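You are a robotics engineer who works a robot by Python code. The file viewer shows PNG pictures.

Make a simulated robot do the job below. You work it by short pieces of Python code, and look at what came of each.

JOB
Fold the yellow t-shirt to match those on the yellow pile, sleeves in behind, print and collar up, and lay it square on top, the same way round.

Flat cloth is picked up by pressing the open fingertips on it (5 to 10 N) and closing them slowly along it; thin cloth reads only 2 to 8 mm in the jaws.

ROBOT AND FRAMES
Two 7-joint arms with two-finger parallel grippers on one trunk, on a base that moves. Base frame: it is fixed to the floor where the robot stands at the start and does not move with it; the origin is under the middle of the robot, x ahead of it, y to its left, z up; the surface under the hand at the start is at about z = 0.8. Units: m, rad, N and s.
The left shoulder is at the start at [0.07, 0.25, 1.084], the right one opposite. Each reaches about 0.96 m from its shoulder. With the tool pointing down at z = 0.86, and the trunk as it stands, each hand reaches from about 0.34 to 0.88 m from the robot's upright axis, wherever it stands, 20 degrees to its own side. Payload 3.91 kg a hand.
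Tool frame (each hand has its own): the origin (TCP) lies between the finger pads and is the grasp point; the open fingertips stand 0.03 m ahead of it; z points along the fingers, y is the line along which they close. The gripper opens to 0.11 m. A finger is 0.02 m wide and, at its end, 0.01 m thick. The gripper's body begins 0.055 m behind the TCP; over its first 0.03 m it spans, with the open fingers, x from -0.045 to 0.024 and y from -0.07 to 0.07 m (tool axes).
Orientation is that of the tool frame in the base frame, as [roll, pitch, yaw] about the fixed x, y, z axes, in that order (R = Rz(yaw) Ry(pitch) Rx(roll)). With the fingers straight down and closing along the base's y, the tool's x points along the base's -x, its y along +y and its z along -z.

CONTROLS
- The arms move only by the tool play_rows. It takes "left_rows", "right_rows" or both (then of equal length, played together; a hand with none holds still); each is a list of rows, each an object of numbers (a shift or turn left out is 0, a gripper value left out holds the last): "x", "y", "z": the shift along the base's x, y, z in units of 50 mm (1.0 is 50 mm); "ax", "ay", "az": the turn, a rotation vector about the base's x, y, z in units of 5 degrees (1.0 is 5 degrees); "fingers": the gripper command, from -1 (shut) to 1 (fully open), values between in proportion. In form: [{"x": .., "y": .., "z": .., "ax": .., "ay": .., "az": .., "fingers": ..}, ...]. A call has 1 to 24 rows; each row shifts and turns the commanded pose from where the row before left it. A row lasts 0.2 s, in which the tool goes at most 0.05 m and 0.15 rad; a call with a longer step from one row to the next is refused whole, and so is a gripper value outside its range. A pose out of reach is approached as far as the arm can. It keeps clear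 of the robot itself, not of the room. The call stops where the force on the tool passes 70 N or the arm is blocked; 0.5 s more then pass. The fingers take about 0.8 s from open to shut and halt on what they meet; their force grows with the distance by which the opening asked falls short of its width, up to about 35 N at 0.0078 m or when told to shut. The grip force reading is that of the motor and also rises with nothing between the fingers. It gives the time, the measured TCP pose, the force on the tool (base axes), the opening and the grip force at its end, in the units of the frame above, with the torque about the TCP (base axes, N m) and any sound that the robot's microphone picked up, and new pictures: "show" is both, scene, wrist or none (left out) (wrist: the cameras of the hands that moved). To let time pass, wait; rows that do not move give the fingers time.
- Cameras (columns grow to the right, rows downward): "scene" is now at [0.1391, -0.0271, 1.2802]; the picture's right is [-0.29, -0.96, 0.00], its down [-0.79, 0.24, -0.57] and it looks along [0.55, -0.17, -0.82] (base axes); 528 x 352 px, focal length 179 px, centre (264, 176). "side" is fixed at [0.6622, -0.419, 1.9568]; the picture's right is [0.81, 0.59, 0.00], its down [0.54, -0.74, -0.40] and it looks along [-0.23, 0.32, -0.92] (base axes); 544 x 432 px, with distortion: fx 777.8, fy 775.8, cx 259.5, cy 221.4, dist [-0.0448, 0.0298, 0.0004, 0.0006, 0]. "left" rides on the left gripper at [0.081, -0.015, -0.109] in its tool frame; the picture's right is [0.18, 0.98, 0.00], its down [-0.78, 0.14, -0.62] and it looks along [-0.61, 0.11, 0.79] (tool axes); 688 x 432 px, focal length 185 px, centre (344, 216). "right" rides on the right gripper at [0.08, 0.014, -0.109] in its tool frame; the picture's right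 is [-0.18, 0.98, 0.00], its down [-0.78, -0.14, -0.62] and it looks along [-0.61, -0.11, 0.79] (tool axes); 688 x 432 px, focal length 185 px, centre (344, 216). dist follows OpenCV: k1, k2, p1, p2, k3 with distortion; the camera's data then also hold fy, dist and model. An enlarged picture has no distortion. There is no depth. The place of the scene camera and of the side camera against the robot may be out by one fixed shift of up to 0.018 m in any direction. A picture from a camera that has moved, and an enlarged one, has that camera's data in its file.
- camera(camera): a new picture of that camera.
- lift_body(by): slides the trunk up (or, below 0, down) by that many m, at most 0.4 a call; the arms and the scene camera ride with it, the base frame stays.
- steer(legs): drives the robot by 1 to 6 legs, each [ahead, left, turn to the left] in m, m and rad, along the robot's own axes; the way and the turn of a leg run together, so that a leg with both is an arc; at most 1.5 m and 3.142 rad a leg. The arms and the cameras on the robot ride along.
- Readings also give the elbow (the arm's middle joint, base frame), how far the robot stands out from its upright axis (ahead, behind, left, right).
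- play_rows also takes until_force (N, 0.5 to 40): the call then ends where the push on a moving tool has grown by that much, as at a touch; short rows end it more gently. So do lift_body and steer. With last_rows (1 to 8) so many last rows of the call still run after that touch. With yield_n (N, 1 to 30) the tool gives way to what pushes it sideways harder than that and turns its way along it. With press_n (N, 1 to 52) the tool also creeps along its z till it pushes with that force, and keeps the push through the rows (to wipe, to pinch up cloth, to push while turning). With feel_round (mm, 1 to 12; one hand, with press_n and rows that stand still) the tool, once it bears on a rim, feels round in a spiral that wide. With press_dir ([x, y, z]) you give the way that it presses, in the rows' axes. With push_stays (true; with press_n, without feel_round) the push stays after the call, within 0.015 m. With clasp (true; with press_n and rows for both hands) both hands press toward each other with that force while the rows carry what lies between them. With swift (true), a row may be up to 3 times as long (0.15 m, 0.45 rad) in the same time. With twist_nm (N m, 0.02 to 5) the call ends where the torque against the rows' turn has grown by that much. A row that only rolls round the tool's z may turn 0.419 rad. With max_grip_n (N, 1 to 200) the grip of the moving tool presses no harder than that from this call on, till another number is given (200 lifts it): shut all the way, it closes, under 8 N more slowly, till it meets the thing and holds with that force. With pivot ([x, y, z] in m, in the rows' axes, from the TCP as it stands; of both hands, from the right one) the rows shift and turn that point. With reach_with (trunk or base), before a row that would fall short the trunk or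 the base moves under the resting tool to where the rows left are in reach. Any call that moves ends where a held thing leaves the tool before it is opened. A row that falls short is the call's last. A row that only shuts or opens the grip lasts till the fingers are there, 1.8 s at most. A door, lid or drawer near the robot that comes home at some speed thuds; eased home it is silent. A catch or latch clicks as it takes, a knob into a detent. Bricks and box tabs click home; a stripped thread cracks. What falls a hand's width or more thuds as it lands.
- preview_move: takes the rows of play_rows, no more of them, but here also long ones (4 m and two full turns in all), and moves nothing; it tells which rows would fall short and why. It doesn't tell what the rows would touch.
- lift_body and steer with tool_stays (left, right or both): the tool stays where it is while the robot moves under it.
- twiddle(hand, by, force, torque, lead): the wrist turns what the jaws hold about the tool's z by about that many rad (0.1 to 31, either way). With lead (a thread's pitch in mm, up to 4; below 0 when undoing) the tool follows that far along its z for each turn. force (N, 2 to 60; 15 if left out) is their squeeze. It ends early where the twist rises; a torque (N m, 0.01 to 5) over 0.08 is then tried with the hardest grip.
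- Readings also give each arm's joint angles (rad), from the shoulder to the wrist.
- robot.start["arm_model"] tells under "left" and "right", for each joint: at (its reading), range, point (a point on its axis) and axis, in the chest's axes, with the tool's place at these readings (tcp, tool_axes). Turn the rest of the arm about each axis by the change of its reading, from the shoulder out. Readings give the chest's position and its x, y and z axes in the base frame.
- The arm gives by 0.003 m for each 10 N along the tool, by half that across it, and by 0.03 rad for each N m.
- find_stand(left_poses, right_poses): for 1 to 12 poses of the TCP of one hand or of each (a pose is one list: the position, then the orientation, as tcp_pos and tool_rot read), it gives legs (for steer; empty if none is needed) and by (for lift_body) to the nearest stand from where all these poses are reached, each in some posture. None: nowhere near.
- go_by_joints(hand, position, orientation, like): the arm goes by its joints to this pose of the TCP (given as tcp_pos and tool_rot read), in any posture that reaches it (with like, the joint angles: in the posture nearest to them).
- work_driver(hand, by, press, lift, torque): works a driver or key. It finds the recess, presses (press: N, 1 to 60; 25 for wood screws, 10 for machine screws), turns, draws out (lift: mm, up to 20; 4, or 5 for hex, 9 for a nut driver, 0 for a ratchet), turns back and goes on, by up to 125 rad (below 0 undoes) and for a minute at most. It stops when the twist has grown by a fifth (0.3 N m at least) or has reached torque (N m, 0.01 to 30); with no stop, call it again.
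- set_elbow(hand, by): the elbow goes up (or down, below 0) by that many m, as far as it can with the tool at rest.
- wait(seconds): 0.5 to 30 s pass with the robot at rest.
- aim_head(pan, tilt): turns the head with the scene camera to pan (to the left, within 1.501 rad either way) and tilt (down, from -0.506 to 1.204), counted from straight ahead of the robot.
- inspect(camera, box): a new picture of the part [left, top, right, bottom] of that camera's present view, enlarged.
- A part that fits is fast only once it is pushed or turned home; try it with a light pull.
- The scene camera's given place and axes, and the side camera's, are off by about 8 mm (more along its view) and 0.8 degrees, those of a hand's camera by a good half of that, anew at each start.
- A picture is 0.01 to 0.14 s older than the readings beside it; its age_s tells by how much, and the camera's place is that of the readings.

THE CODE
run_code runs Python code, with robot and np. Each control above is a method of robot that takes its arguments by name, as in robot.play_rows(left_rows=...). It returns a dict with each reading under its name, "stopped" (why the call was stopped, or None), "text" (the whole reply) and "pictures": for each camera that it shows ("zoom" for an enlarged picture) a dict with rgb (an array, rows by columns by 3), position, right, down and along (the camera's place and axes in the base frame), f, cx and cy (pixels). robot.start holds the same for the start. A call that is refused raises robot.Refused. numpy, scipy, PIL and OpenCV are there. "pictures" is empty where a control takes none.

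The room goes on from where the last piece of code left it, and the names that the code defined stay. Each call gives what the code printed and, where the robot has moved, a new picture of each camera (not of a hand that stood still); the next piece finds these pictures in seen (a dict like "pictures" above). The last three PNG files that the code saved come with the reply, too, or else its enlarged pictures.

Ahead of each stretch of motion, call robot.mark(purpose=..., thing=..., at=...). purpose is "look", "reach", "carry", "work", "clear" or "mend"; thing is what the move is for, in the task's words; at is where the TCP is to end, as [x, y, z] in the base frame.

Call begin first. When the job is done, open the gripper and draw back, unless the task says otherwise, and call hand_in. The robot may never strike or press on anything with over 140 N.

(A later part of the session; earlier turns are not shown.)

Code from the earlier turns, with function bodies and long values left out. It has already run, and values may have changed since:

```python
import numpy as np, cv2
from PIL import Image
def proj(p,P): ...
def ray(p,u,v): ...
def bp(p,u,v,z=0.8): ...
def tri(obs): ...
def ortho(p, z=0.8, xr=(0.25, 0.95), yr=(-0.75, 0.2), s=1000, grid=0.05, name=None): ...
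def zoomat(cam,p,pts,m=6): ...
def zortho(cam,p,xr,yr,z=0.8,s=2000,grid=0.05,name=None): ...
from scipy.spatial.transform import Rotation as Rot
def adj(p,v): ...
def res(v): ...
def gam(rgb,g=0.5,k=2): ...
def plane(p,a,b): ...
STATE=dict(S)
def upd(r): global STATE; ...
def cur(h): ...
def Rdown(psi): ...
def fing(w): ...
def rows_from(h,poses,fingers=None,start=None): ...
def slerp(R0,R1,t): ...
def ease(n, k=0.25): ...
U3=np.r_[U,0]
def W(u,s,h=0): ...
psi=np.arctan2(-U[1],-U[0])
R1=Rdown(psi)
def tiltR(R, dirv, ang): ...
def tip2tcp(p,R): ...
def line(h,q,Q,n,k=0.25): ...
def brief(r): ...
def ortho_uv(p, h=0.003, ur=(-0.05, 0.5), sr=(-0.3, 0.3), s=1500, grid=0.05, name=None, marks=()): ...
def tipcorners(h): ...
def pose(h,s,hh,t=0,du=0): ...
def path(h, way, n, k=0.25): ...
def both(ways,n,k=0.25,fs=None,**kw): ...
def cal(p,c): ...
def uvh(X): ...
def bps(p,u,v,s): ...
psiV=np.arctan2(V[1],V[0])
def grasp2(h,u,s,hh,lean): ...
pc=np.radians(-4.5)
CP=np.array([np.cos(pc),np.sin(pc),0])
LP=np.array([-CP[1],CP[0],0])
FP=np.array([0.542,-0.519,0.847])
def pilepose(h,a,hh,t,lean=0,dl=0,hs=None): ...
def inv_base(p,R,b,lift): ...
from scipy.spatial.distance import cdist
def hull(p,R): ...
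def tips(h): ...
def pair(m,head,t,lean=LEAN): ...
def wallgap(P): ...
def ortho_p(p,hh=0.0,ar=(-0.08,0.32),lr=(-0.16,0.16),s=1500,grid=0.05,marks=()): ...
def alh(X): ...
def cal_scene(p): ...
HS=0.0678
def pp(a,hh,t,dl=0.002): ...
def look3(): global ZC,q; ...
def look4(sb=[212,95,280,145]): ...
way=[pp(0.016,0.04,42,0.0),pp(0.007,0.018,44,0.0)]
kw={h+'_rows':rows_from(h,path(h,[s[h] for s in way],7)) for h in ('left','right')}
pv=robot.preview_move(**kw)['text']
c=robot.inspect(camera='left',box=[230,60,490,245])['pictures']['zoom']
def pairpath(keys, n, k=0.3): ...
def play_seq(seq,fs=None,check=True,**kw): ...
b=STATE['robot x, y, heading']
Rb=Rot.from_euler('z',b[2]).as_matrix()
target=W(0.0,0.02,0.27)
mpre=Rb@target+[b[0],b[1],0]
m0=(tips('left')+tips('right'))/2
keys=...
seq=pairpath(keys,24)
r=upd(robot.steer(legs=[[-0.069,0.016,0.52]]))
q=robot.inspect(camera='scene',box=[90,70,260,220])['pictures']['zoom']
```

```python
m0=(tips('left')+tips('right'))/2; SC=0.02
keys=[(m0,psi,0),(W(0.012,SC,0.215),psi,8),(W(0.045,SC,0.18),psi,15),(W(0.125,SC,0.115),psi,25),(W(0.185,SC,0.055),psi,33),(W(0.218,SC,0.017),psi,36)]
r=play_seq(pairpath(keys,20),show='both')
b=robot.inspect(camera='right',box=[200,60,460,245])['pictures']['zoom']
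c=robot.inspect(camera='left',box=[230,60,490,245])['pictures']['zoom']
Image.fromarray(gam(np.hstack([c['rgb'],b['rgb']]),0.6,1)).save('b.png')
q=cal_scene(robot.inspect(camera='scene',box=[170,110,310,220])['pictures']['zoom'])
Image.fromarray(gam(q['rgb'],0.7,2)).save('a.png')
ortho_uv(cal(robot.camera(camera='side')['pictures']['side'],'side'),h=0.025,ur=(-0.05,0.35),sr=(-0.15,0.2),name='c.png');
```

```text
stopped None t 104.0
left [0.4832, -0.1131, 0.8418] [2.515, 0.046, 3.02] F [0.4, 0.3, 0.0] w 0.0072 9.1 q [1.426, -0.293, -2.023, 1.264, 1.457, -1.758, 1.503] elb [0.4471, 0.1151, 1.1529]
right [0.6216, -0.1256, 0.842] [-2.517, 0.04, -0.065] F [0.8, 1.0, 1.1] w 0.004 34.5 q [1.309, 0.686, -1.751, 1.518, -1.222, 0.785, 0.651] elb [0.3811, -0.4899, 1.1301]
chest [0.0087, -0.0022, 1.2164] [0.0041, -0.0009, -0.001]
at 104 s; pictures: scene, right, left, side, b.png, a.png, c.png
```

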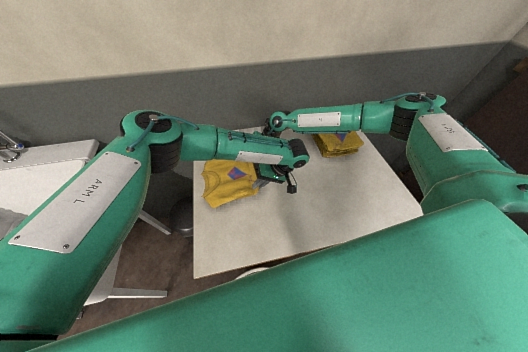

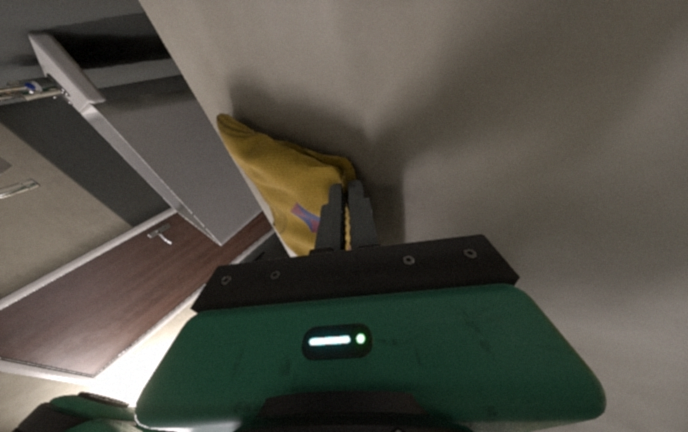

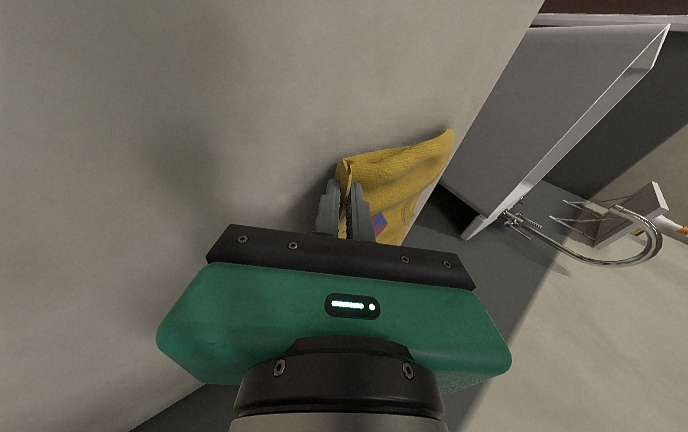

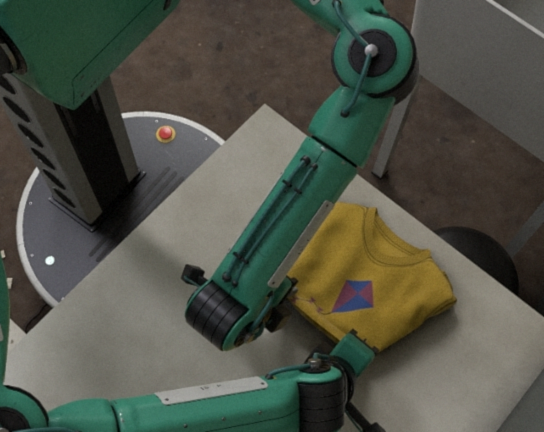

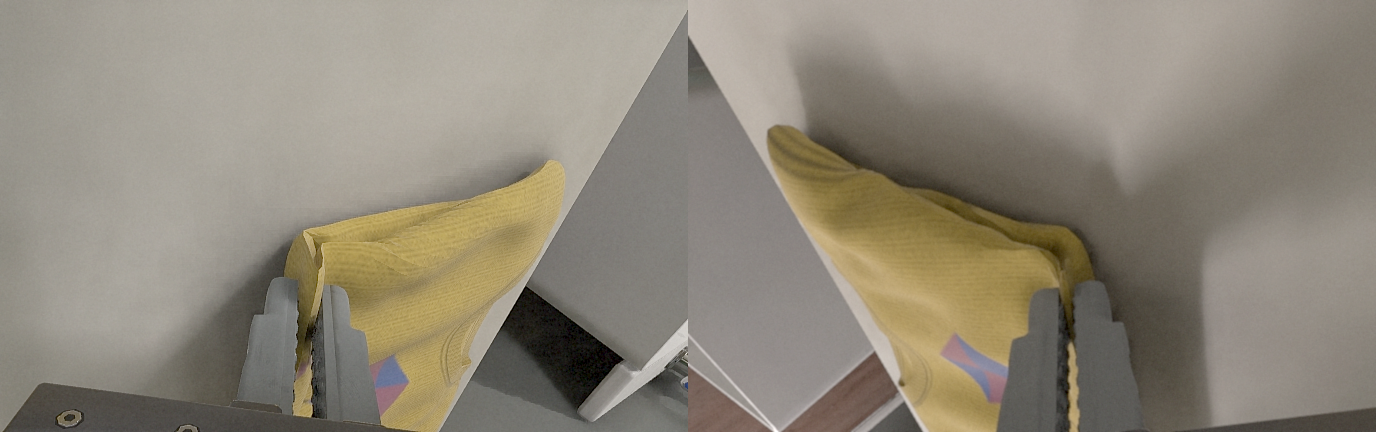

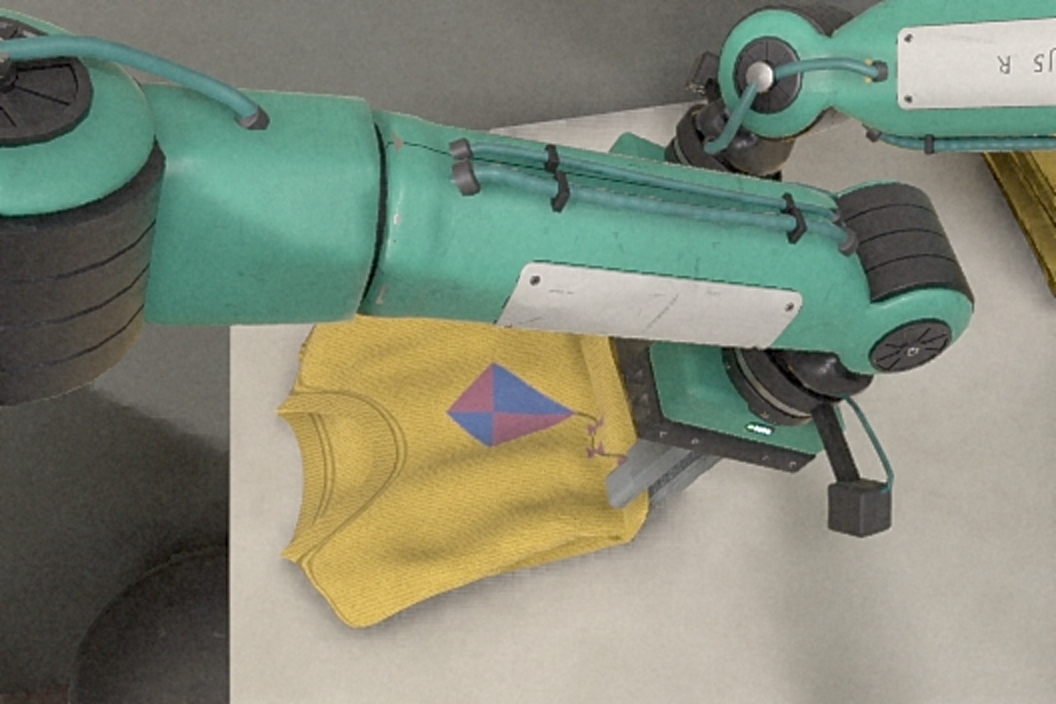

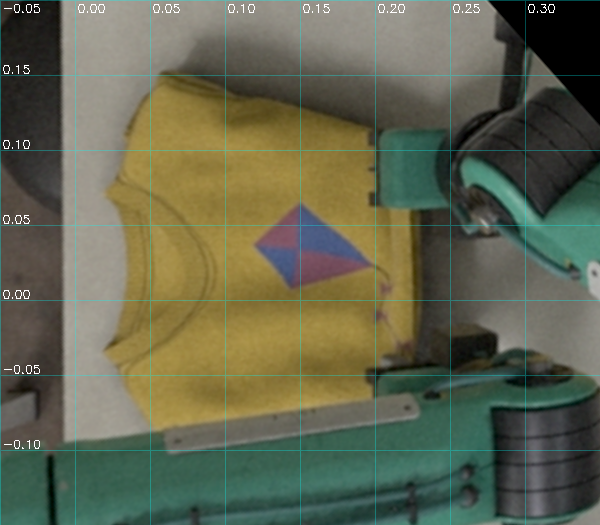

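```python
a=robot.inspect(camera='side',box=[310,185,480,335])['pictures']['zoom']
Image.fromarray(gam(a['rgb'],0.6,2)).save('a.png')
b=robot.inspect(camera='right',box=[205,100,335,260])['pictures']['zoom']
c=robot.inspect(camera='left',box=[350,110,480,250])['pictures']['zoom']
Image.fromarray(gam(np.hstack([c['rgb'],b['rgb']]),0.6,1)).save('b.png')
q=robot.inspect(camera='scene',box=[192,155,262,215])['pictures']['zoom']
Image.fromarray(gam(q['rgb'],0.8,2)).save('c.png')
```

```text
at 104 s; pictures: a.png, b.png, c.png
```

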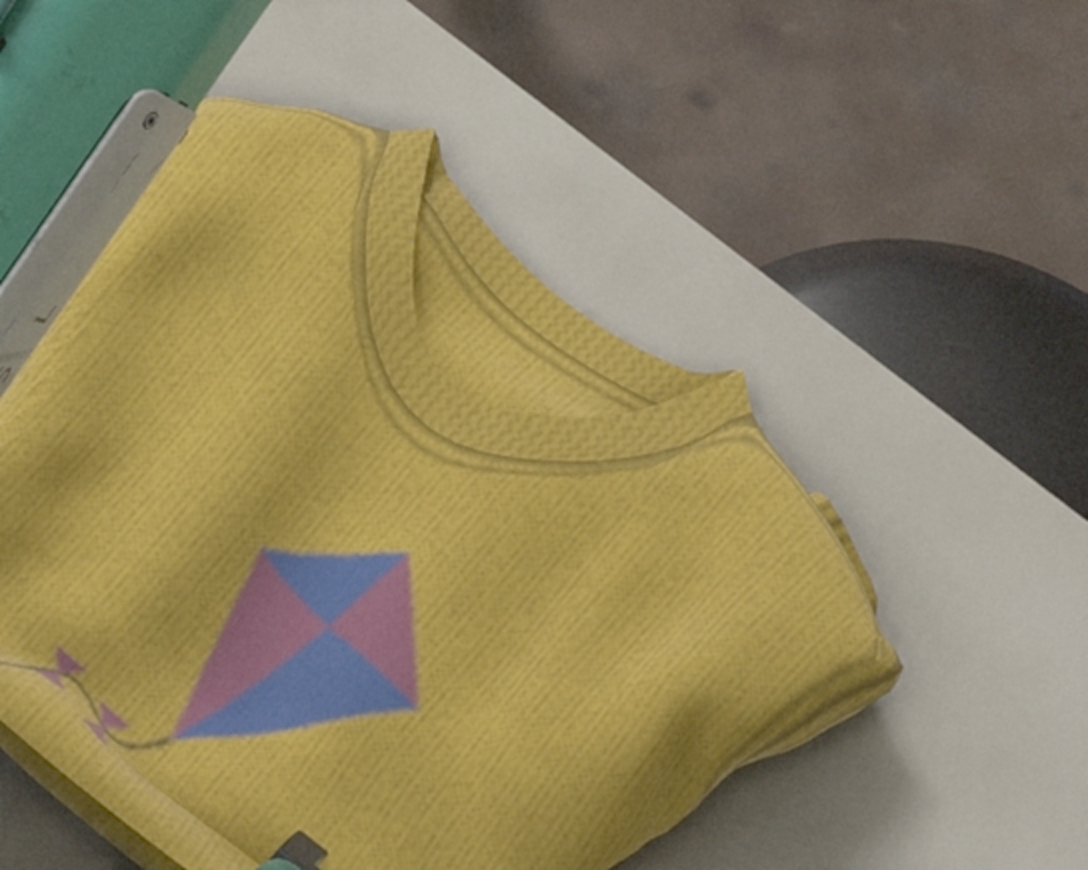

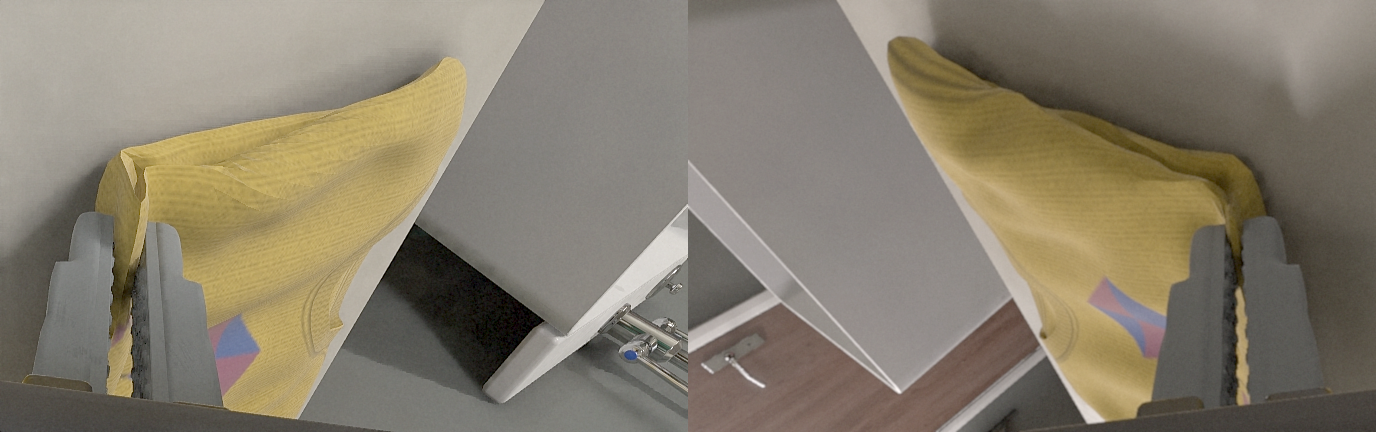

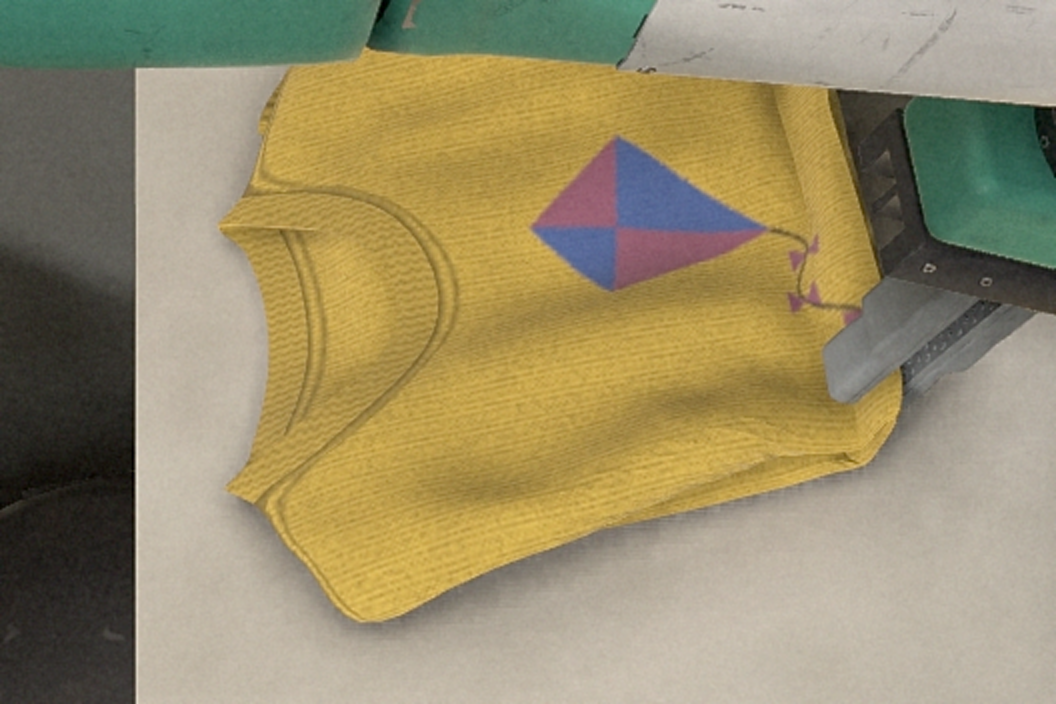

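```python
def pair2(m,head,t,hs,lean):
    global HS
    o=HS; HS=hs; out=pair(m,head,t,lean); HS=o; return out
def pairpath2(keys,n,k=0.3):
    # keys: (mid tip, heading, tilt, half spacing, lean)
    from scipy.interpolate import PchipInterpolator
    K=np.array([np.r_[m,hd,t,hs,ln] for m,hd,t,hs,ln in keys])
    d=np.r_[0,np.cumsum(np.sqrt((np.diff(K[:,:3],axis=0)**2).sum(1)+(0.15*np.diff(K[:,3]))**2+(0.15*np.radians(np.diff(K[:,4])))**2+np.diff(K[:,5])**2)+1e-6)]
    X=PchipInterpolator(d,K)(ease(n,k)*d[-1])
    return [pair2(x[:3],x[3],x[4],x[5],x[6]) for x in X]
m0=(tips('left')+tips('right'))/2; SC=0.0185; HS3=0.059; L3=5; T3=-7; U3c=0.039
keys=[(m0,psi,36,HS,3),(W(0.243,SC,0.04),psi,36,HS,3),(W(0.24,SC,0.085),psi,25,HS,4),(W(0.13,SC,0.095),psi,5,0.062,L3),(W(U3c,SC,0.06),psi,T3,HS3,L3)]
n=17; seq=pairpath2(keys,n,0.25)
fs=[fing(min(0.048,0.018+0.004*max(0,i-2))) for i in range(n)]
rows={h+'_rows':[{'fingers':fing(0.018)}]+rows_from(h,[s[h] for s in seq],fs) for h in ('left','right')}
pv=robot.preview_move(**rows)['text']; print(pv)
if pv.startswith('every'):
    robot.mark(purpose='mend',thing='yellow t-shirt: take it anew at the collar end',at=[float(x) for x in pair2(W(U3c,SC,0.005),psi,T3,HS3,L3)['left'][0]])
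    r=upd(robot.play_rows(show='both',**rows)); brief(r); PE=r['pictures']
    ims=[ortho_uv(PE[h],h=hh,ur=(-0.04,0.28),sr=(-0.13,0.17),s=2000,marks=tipcorners(h)) for h,hh in (('left',0.012),('right',0.024))]
    Image.fromarray(np.hstack(ims)).save('a.png')
    b=robot.inspect(camera='right',box=[250,100,490,250])['pictures']['zoom']
    c=robot.inspect(camera='left',box=[200,100,440,250])['pictures']['zoom']
    Image.fromarray(gam(np.hstack([c['rgb'],b['rgb']]),0.6,1)).save('b.png')
    q=cal_scene(robot.inspect(camera='scene',box=[170,120,290,220])['pictures']['zoom'])
    Image.fromarray(gam(q['rgb'],0.7,2)).save('c.png')
```

```text
every row is in reach
stopped None t 113.5
left [0.5091, 0.0843, 0.8899] [-3.023, 0.083, 3.058] F [-0.4, -0.2, -0.2] w 0.0465 0.1 q [1.466, 0.599, -1.826, 1.969, 1.304, -1.183, 1.344] elb [0.4151, 0.4571, 1.177]
right [0.6314, 0.0729, 0.8893] [3.025, 0.092, -0.098] F [-0.3, -0.3, -0.4] w 0.0488 0.0 q [1.555, -0.059, -1.96, 1.075, -1.353, 1.363, 1.183] elb [0.4709, -0.21, 1.2029]
chest [0.009, 0.001, 1.2166] [0.0041, -0.0009, -0.001]
at 114 s; pictures: scene, right, left, side, a.png, b.png, c.png
```

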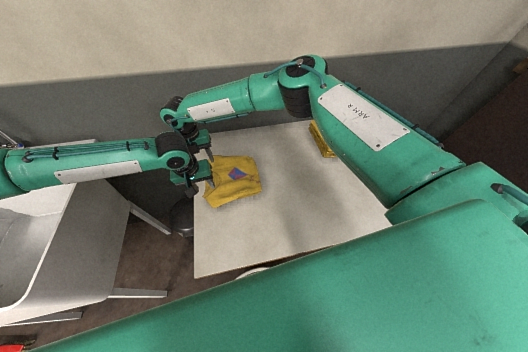

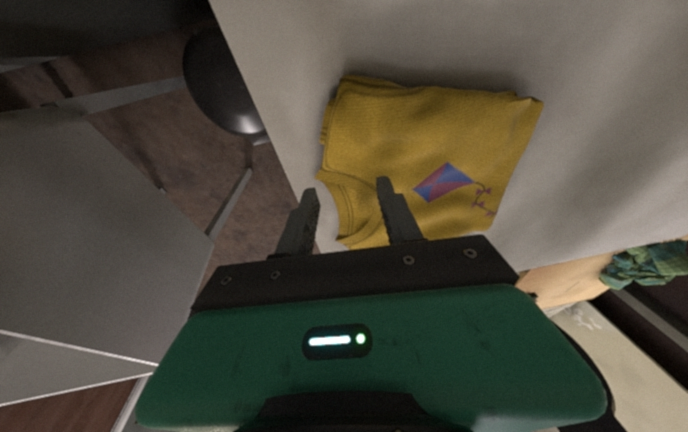

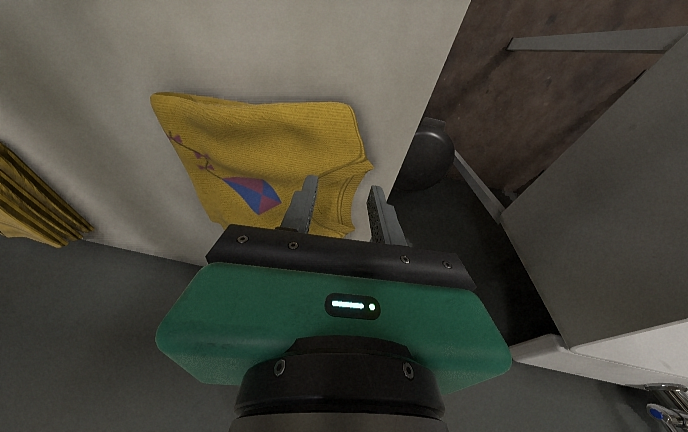

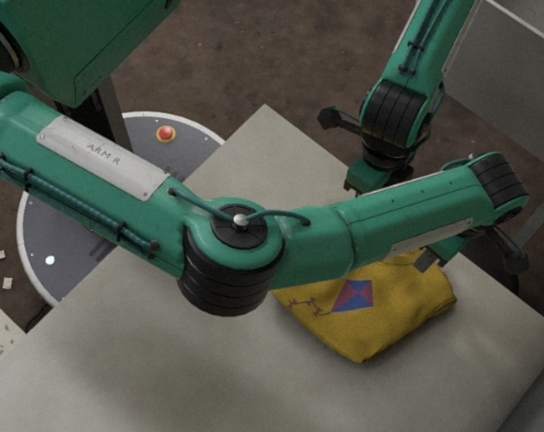

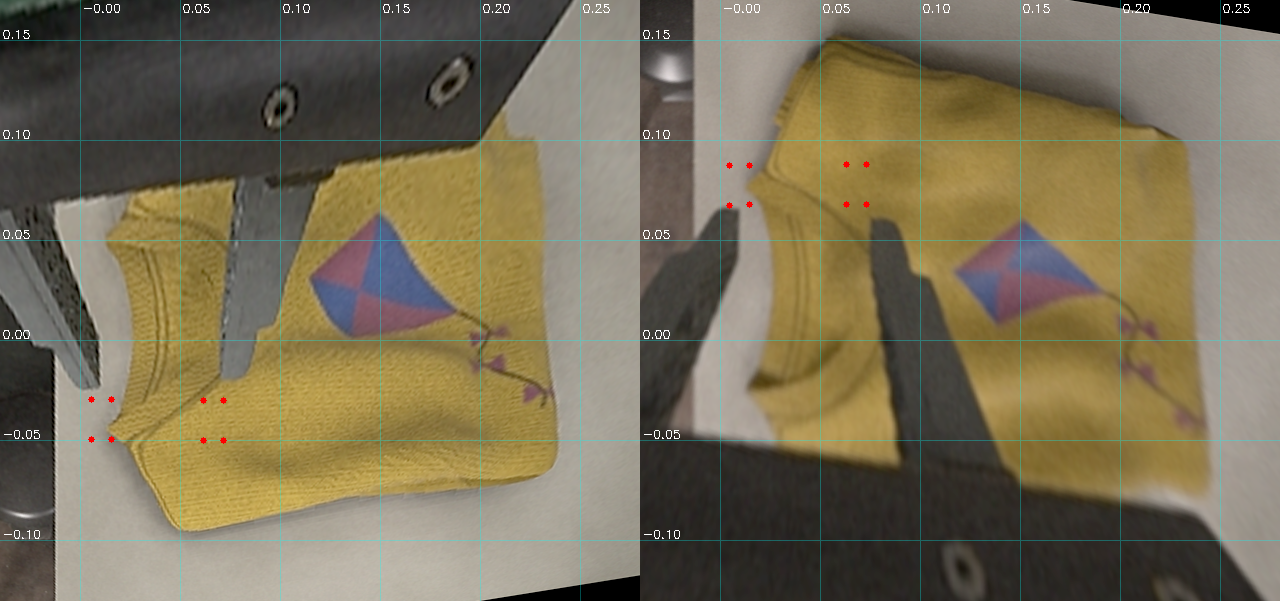

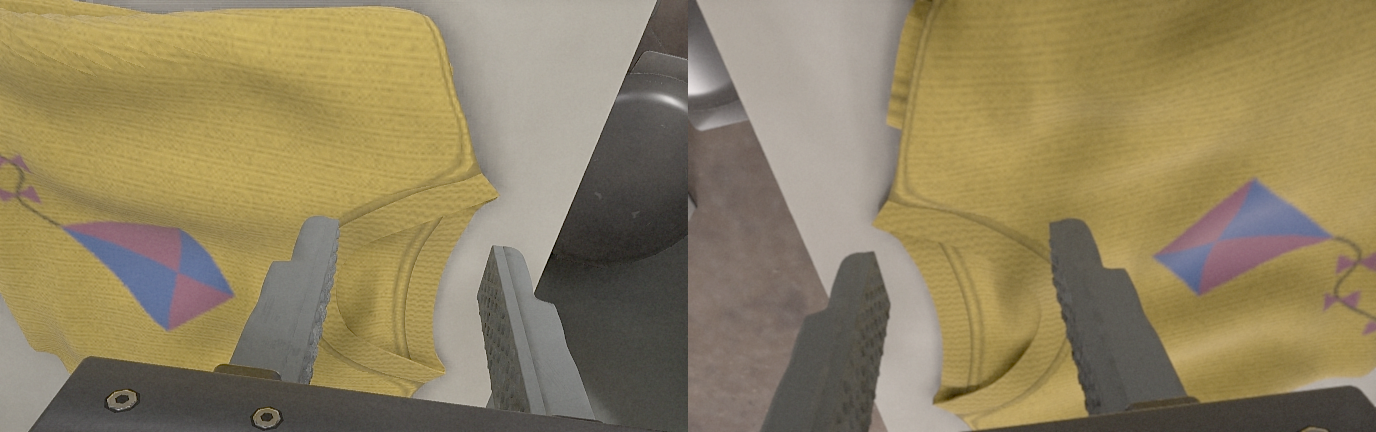

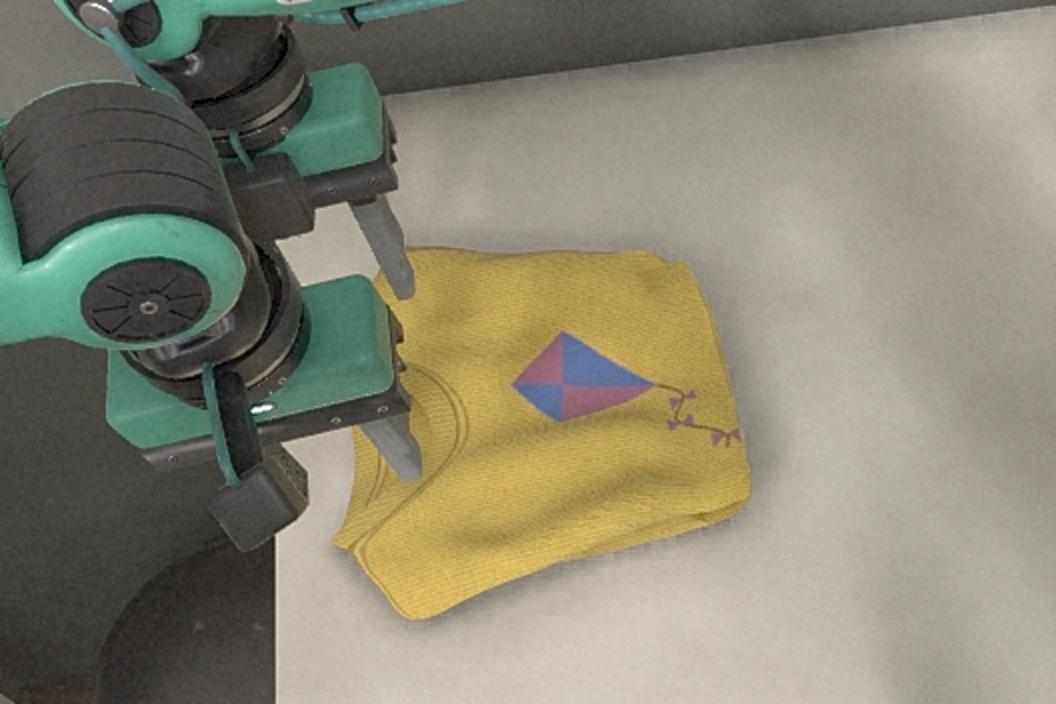

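```python
m0=(tips('left')+tips('right'))/2; U3c=0.034
seq=pairpath2([(m0,psi,T3,HS3,L3),(W(U3c,SC,0.012),psi,T3,HS3,L3)],5)
r=play_seq(seq)
r=upd(robot.play_rows(left_rows=[{}]*5,right_rows=[{}]*5,press_n=7,show='wrist')); brief(r)
ims=[robot.inspect(camera=h,box=[244,110,444,245])['pictures']['zoom']['rgb'] for h in ('left','right')]
Image.fromarray(gam(np.hstack(ims),0.6,1)).save('b.png')
```

```text
stopped None t 114.9
left [0.508, 0.0886, 0.8412] [-3.019, 0.091, 3.067] F [-0.2, -0.1, -0.2] w 0.0465 0.1 q [1.384, 0.592, -1.855, 1.925, 1.208, -1.127, 1.351] elb [0.412, 0.4549, 1.148]
right [0.6317, 0.078, 0.8414] [3.023, 0.086, -0.098] F [-0.3, -0.2, -0.3] w 0.0488 0.1 q [1.478, -0.098, -1.991, 0.998, -1.389, 1.316, 1.164] elb [0.4662, -0.1951, 1.173]
chest [0.009, 0.0012, 1.2166] [0.0041, -0.0009, -0.001]
stopped None t 116.5
left [0.5087, 0.0877, 0.8321] [-3.019, 0.091, 3.067] F [-1.4, 1.8, 6.5] w 0.0465 0.1 q [1.367, 0.585, -1.859, 1.906, 1.197, -1.117, 1.344] elb [0.4121, 0.4531, 1.142]
right [0.6304, 0.0765, 0.8336] [3.018, 0.082, -0.1] F [-0.4, -2.8, 7.7] w 0.0485 0.1 q [1.464, -0.103, -2.0, 0.986, -1.398, 1.309, 1.162] elb [0.466, -0.1931, 1.1669]
chest [0.0073, 0.0011, 1.2169] [0.0041, -0.0009, -0.001]
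at 117 s; pictures: scene, right, left, side, b.png
```

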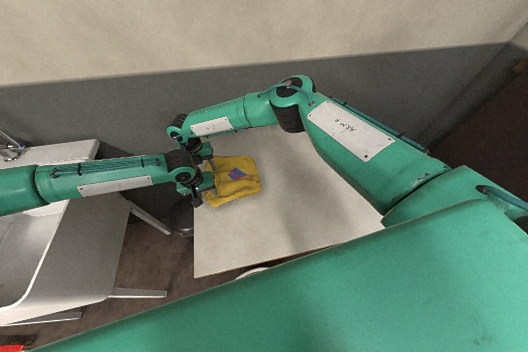

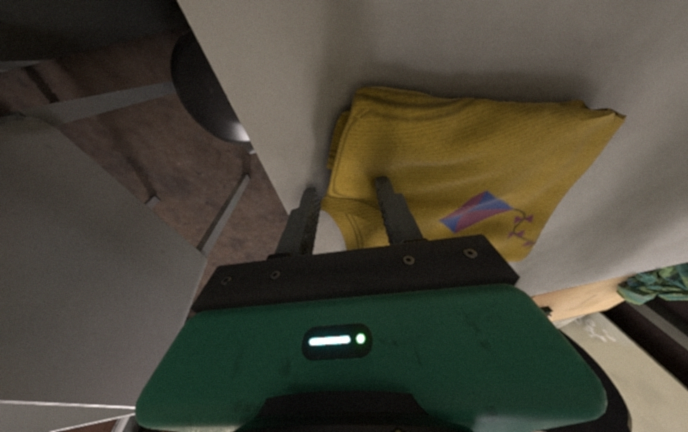

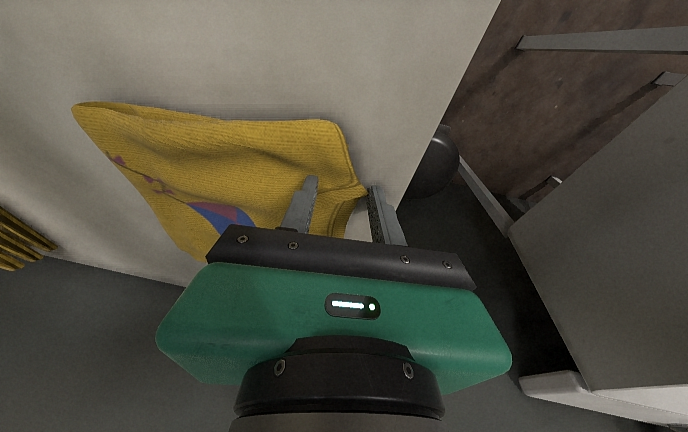

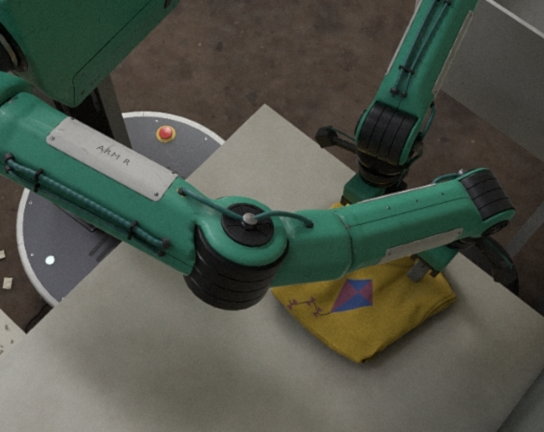

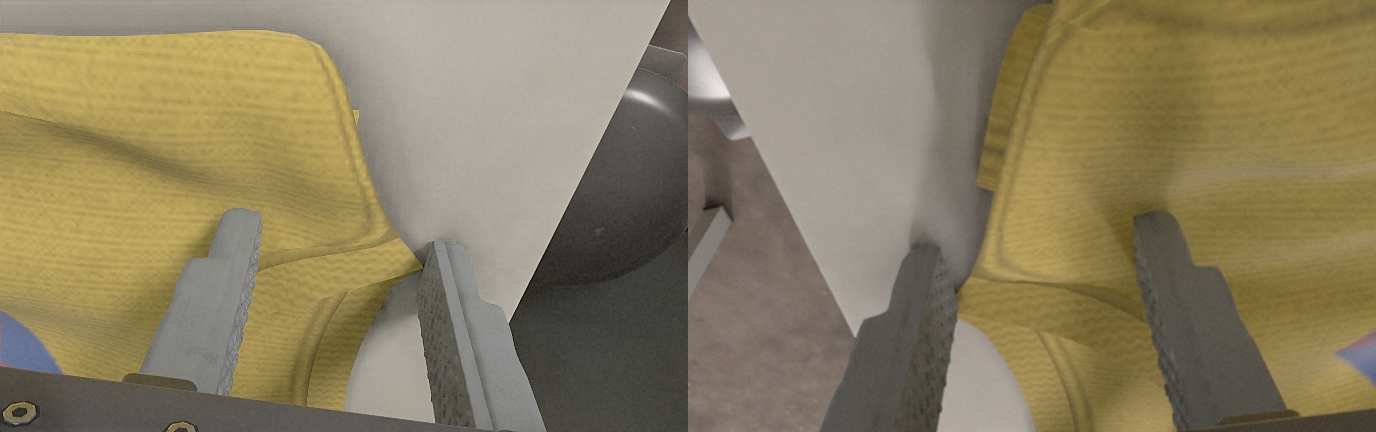

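```python
rows=[{'fingers':fing(w)} for w in (0.041,0.034,0.027,0.020,0.014)]+[{'fingers':-1}]+[{}]*2
r=upd(robot.play_rows(left_rows=rows,right_rows=rows,press_n=7,show='wrist')); brief(r)
ims=[robot.inspect(camera=h,box=[254,100,434,245])['pictures']['zoom']['rgb'] for h in ('left','right')]
Image.fromarray(gam(np.hstack(ims),0.6,1)).save('b.png')
```

```text
stopped None t 124.2
left [0.5093, 0.0873, 0.8334] [-3.009, 0.092, 3.063] F [1.4, 0.2, 6.2] w 0.0063 10.4 q [1.365, 0.59, -1.854, 1.908, 1.199, -1.112, 1.335] elb [0.4109, 0.4549, 1.141]
right [0.63, 0.0778, 0.8337] [3.012, 0.08, -0.105] F [-0.1, 0.4, 7.7] w 0.0034 35.0 q [1.466, -0.106, -2.0, 0.986, -1.398, 1.312, 1.171] elb [0.465, -0.192, 1.1681]
chest [0.0077, 0.0015, 1.2168] [0.0041, -0.0009, -0.001]
at 124 s; pictures: scene, right, left, side, b.png
```

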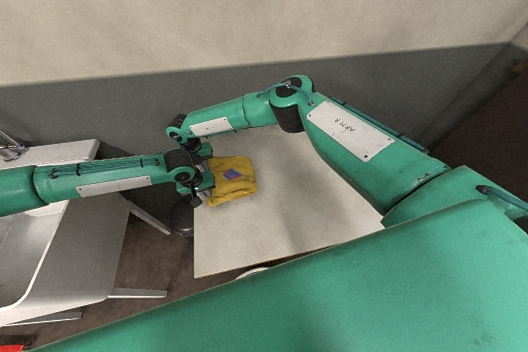

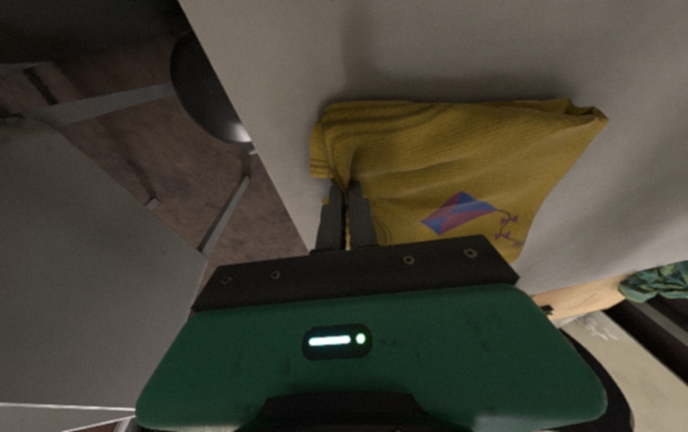

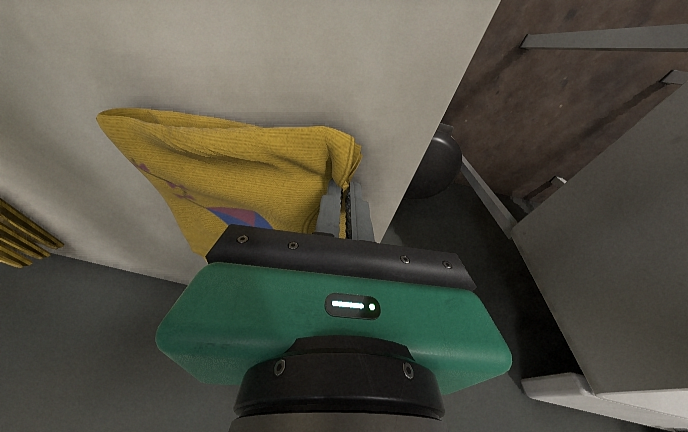

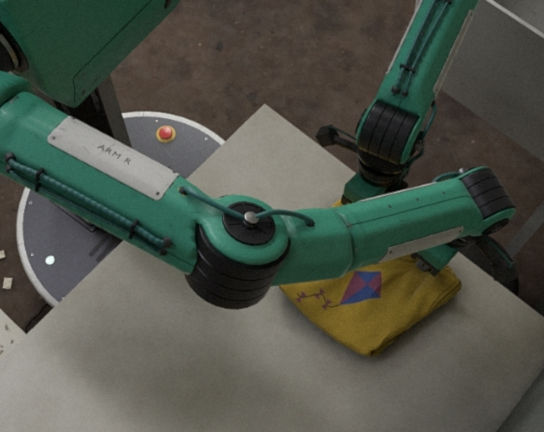

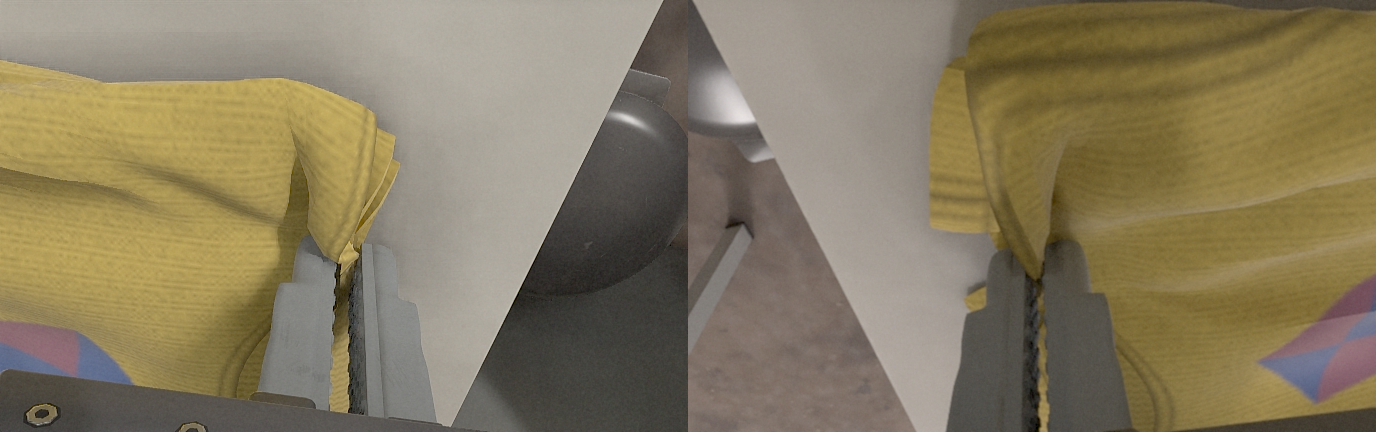

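```python
m0=(tips('left')+tips('right'))/2
seq=pairpath2([(m0,psi,T3,HS3,L3),(W(0.04,SC,0.05),psi,-3,HS3,L3),(W(0.085,SC,0.135),psi,0,HS3,L3)],10)
r=play_seq(seq,show='both')
def look5(sb=[170,90,290,220],lb=[200,60,440,250],rb=[250,60,490,250]):
    global q
    b=robot.inspect(camera='right',box=rb)['pictures']['zoom']
    c=robot.inspect(camera='left',box=lb)['pictures']['zoom']
    Image.fromarray(gam(np.hstack([c['rgb'],b['rgb']]),0.6,1)).save('b.png')
    q=cal_scene(robot.inspect(camera='scene',box=sb)['pictures']['zoom'])
    Image.fromarray(gam(q['rgb'],0.7,2)).save('c.png')
    return c,b
look5();
```

```text
stopped None t 126.9
left [0.5041, 0.0347, 0.9625] [3.138, 0.083, 3.051] F [0.9, -0.2, -0.5] w 0.0044 35.0 q [1.569, 0.438, -1.737, 1.953, 1.417, -1.41, 1.449] elb [0.446, 0.3989, 1.2121]
right [0.6272, 0.0224, 0.9619] [-3.137, 0.092, -0.087] F [-0.8, 0.2, -0.4] w 0.0032 34.9 q [1.66, 0.159, -1.874, 1.33, -1.323, 1.339, 1.197] elb [0.4689, -0.2969, 1.246]
chest [0.0093, 0.0005, 1.216] [0.0041, -0.0009, -0.001]
at 127 s; pictures: scene, right, left, side, b.png, c.png
```

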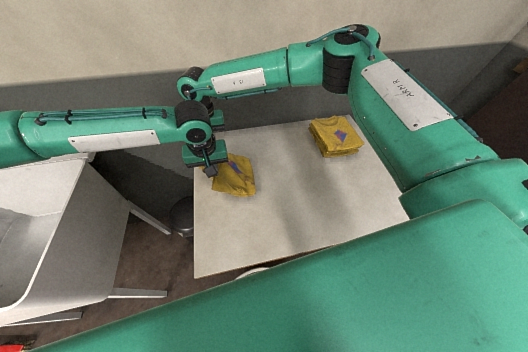

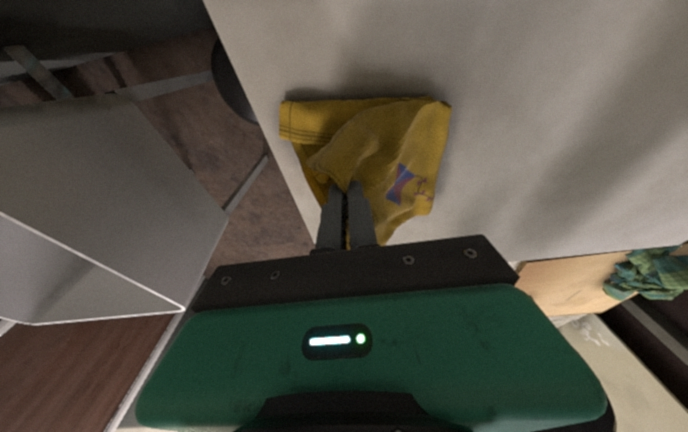

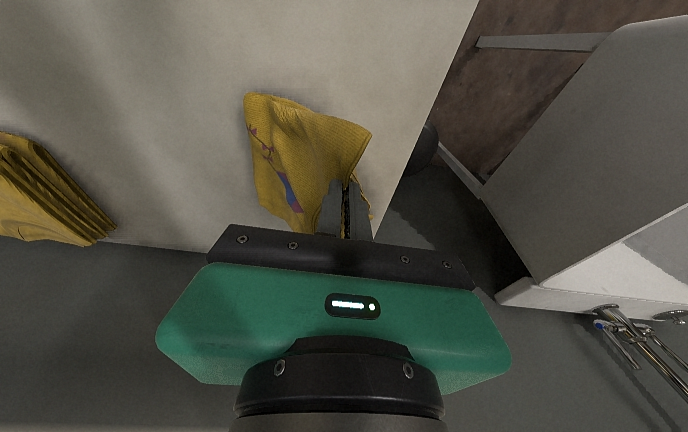

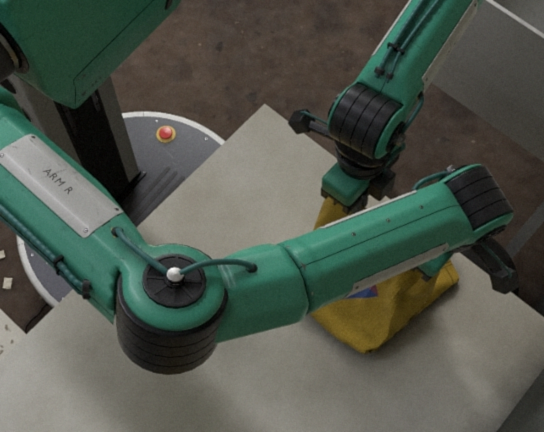

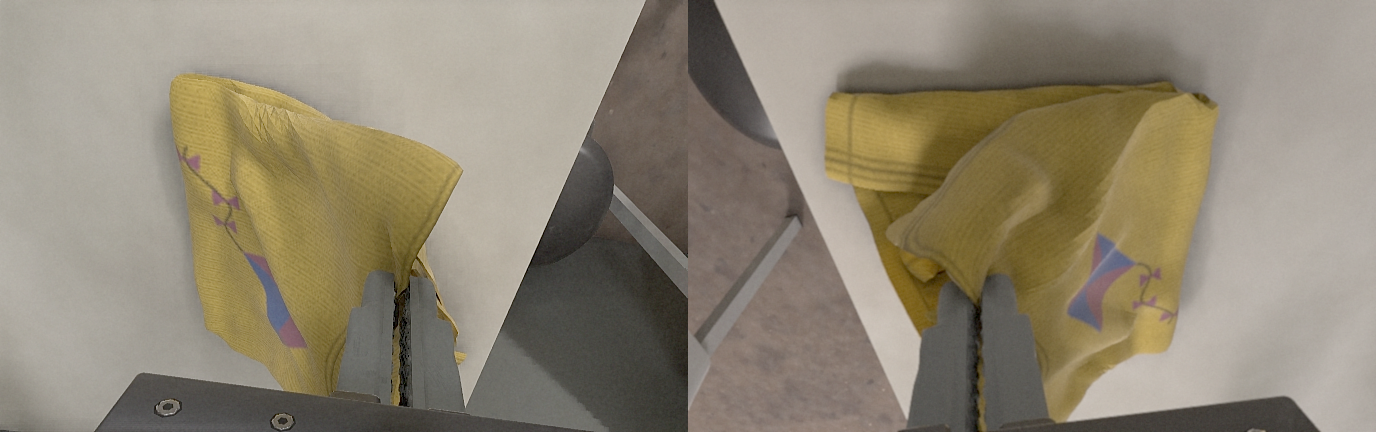

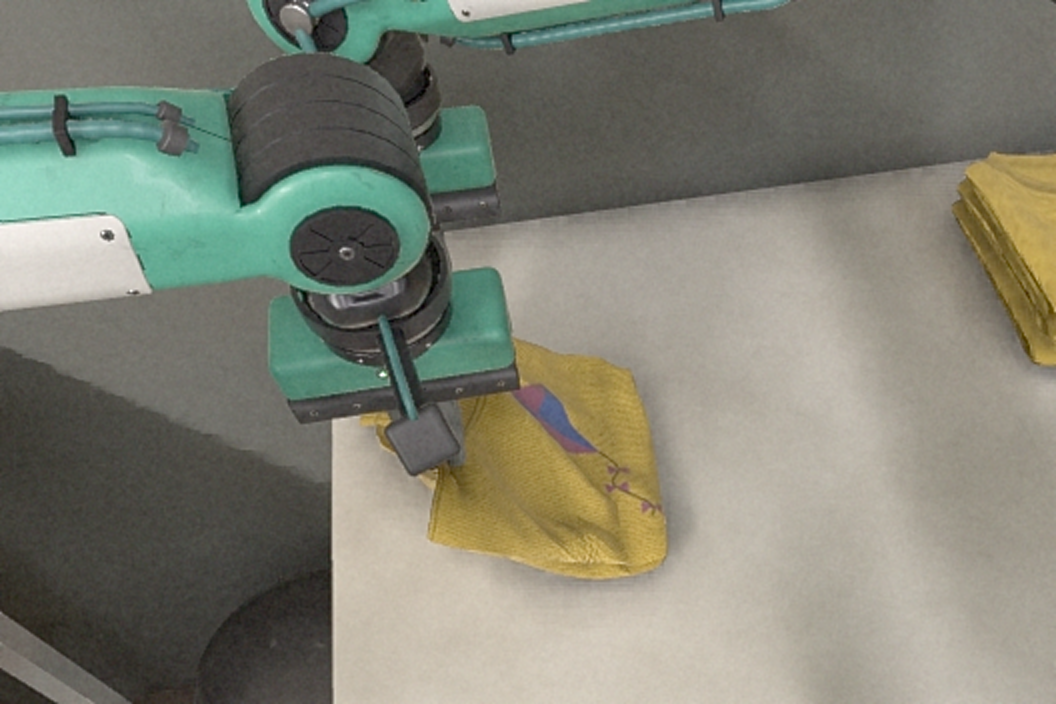

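```python
from scipy.interpolate import PchipInterpolator
from scipy.spatial.transform import RotationSpline
def spline(h,keys,n,k=0.25,tk=None):
    # keys: (tip position, R); starts from the present pose
    p,R=cur(h); keys=[(p+0.03*R[:,2],R)]+keys
    P=np.array([x[0] for x in keys])
    if tk is None:
        d=np.r_[0,np.cumsum([np.hypot(np.linalg.norm(b[0]-a[0]),0.2*Rot.from_matrix(b[1]@a[1].T).magnitude())+1e-6 for a,b in zip(keys,keys[1:])])]; tk=d/d[-1]
    tk=np.array(tk); t=np.clip(ease(n,k),0,1); X=PchipInterpolator(tk,P)(t); out=[]
    for x,tt in zip(X,t):
        i=int(np.clip(np.searchsorted(tk,tt)-1,0,len(keys)-2)); Q=slerp(keys[i][1],keys[i+1][1],(tt-tk[i])/(tk[i+1]-tk[i]))
        out.append((tip2tcp(x,Q),Q))
    return out
def play2(PS,fs=None,pre=None,**kw):
    fs=fs or {}; pre=pre or {}
    rows={h+'_rows':pre.get(h,[])+rows_from(h,PS[h],fs.get(h)) for h in PS}
    if len(PS)==2: print('min gap',round(min(cdist(hull(*a),hull(*b)).min() for a,b in zip(PS['left'],PS['right'])),3))
    print('wall gap',round(min(wallgap(hull(*a)) for h in PS for a in PS[h]),3))
    pv=robot.preview_move(**rows)['text']
    if not pv.startswith('every'): print(pv); return None
    r=upd(robot.play_rows(**rows,**kw)); brief(r); return r
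RR=Rdown(psiV); RL0=cur('left')[1]
n=20
PS={'right':spline('right',[(W(0.20,0.08,0.19),RR),(W(0.30,0.075,0.14),tiltR(RR,-U3,np.radians(15))),(W(0.385,0.07,0.04),tiltR(RR,-U3,np.radians(25)))],n),
    'left':spline('left',[(W(0.06,-0.06,0.175),RL0),(W(0.02,0.0,0.17),slerp(RL0,R1,0.55)),(W(0.025,0.10,0.09),R1)],n,tk=[0,0.2,0.6,1])}
robot.mark(purpose='mend',thing='yellow t-shirt: open the half fold',at=[float(x) for x in PS['right'][-1][0]])
r=play2(PS,fs={'left':[fing(0.045)]*n},pre={'left':[{'fingers':fing(0.045)}],'right':[{}]},show='both'); PF=r['pictures']
c,b=look5(sb=[175,120,345,225],lb=[170,60,520,250],rb=[170,60,520,250])
ortho_uv(cal(robot.camera(camera='side')['pictures']['side'],'side'),h=0.01,ur=(-0.05,0.5),sr=(-0.2,0.25),name='a.png');
```

```text
min gap 0.038
wall gap 0.123
stopped None t 132.7
left [0.6512, 0.0819, 0.9192] [3.14, 0.002, 1.484] F [0.0, 0.0, -0.1] w 0.0452 0.0 q [1.506, 0.407, -1.749, 1.445, 1.532, -1.358, -0.604] elb [0.4499, 0.388, 1.1899]
right [0.5887, -0.2868, 0.8665] [-2.705, 0.002, -0.089] F [0.7, 0.9, 0.6] w 0.0032 35.6 q [1.443, 0.986, -1.857, 1.669, -1.304, 0.902, 0.604] elb [0.3051, -0.574, 1.1819]
chest [0.0089, -0.0009, 1.217] [0.0041, -0.0009, -0.001]
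at 133 s; pictures: scene, right, left, side, b.png, c.png, a.png
```

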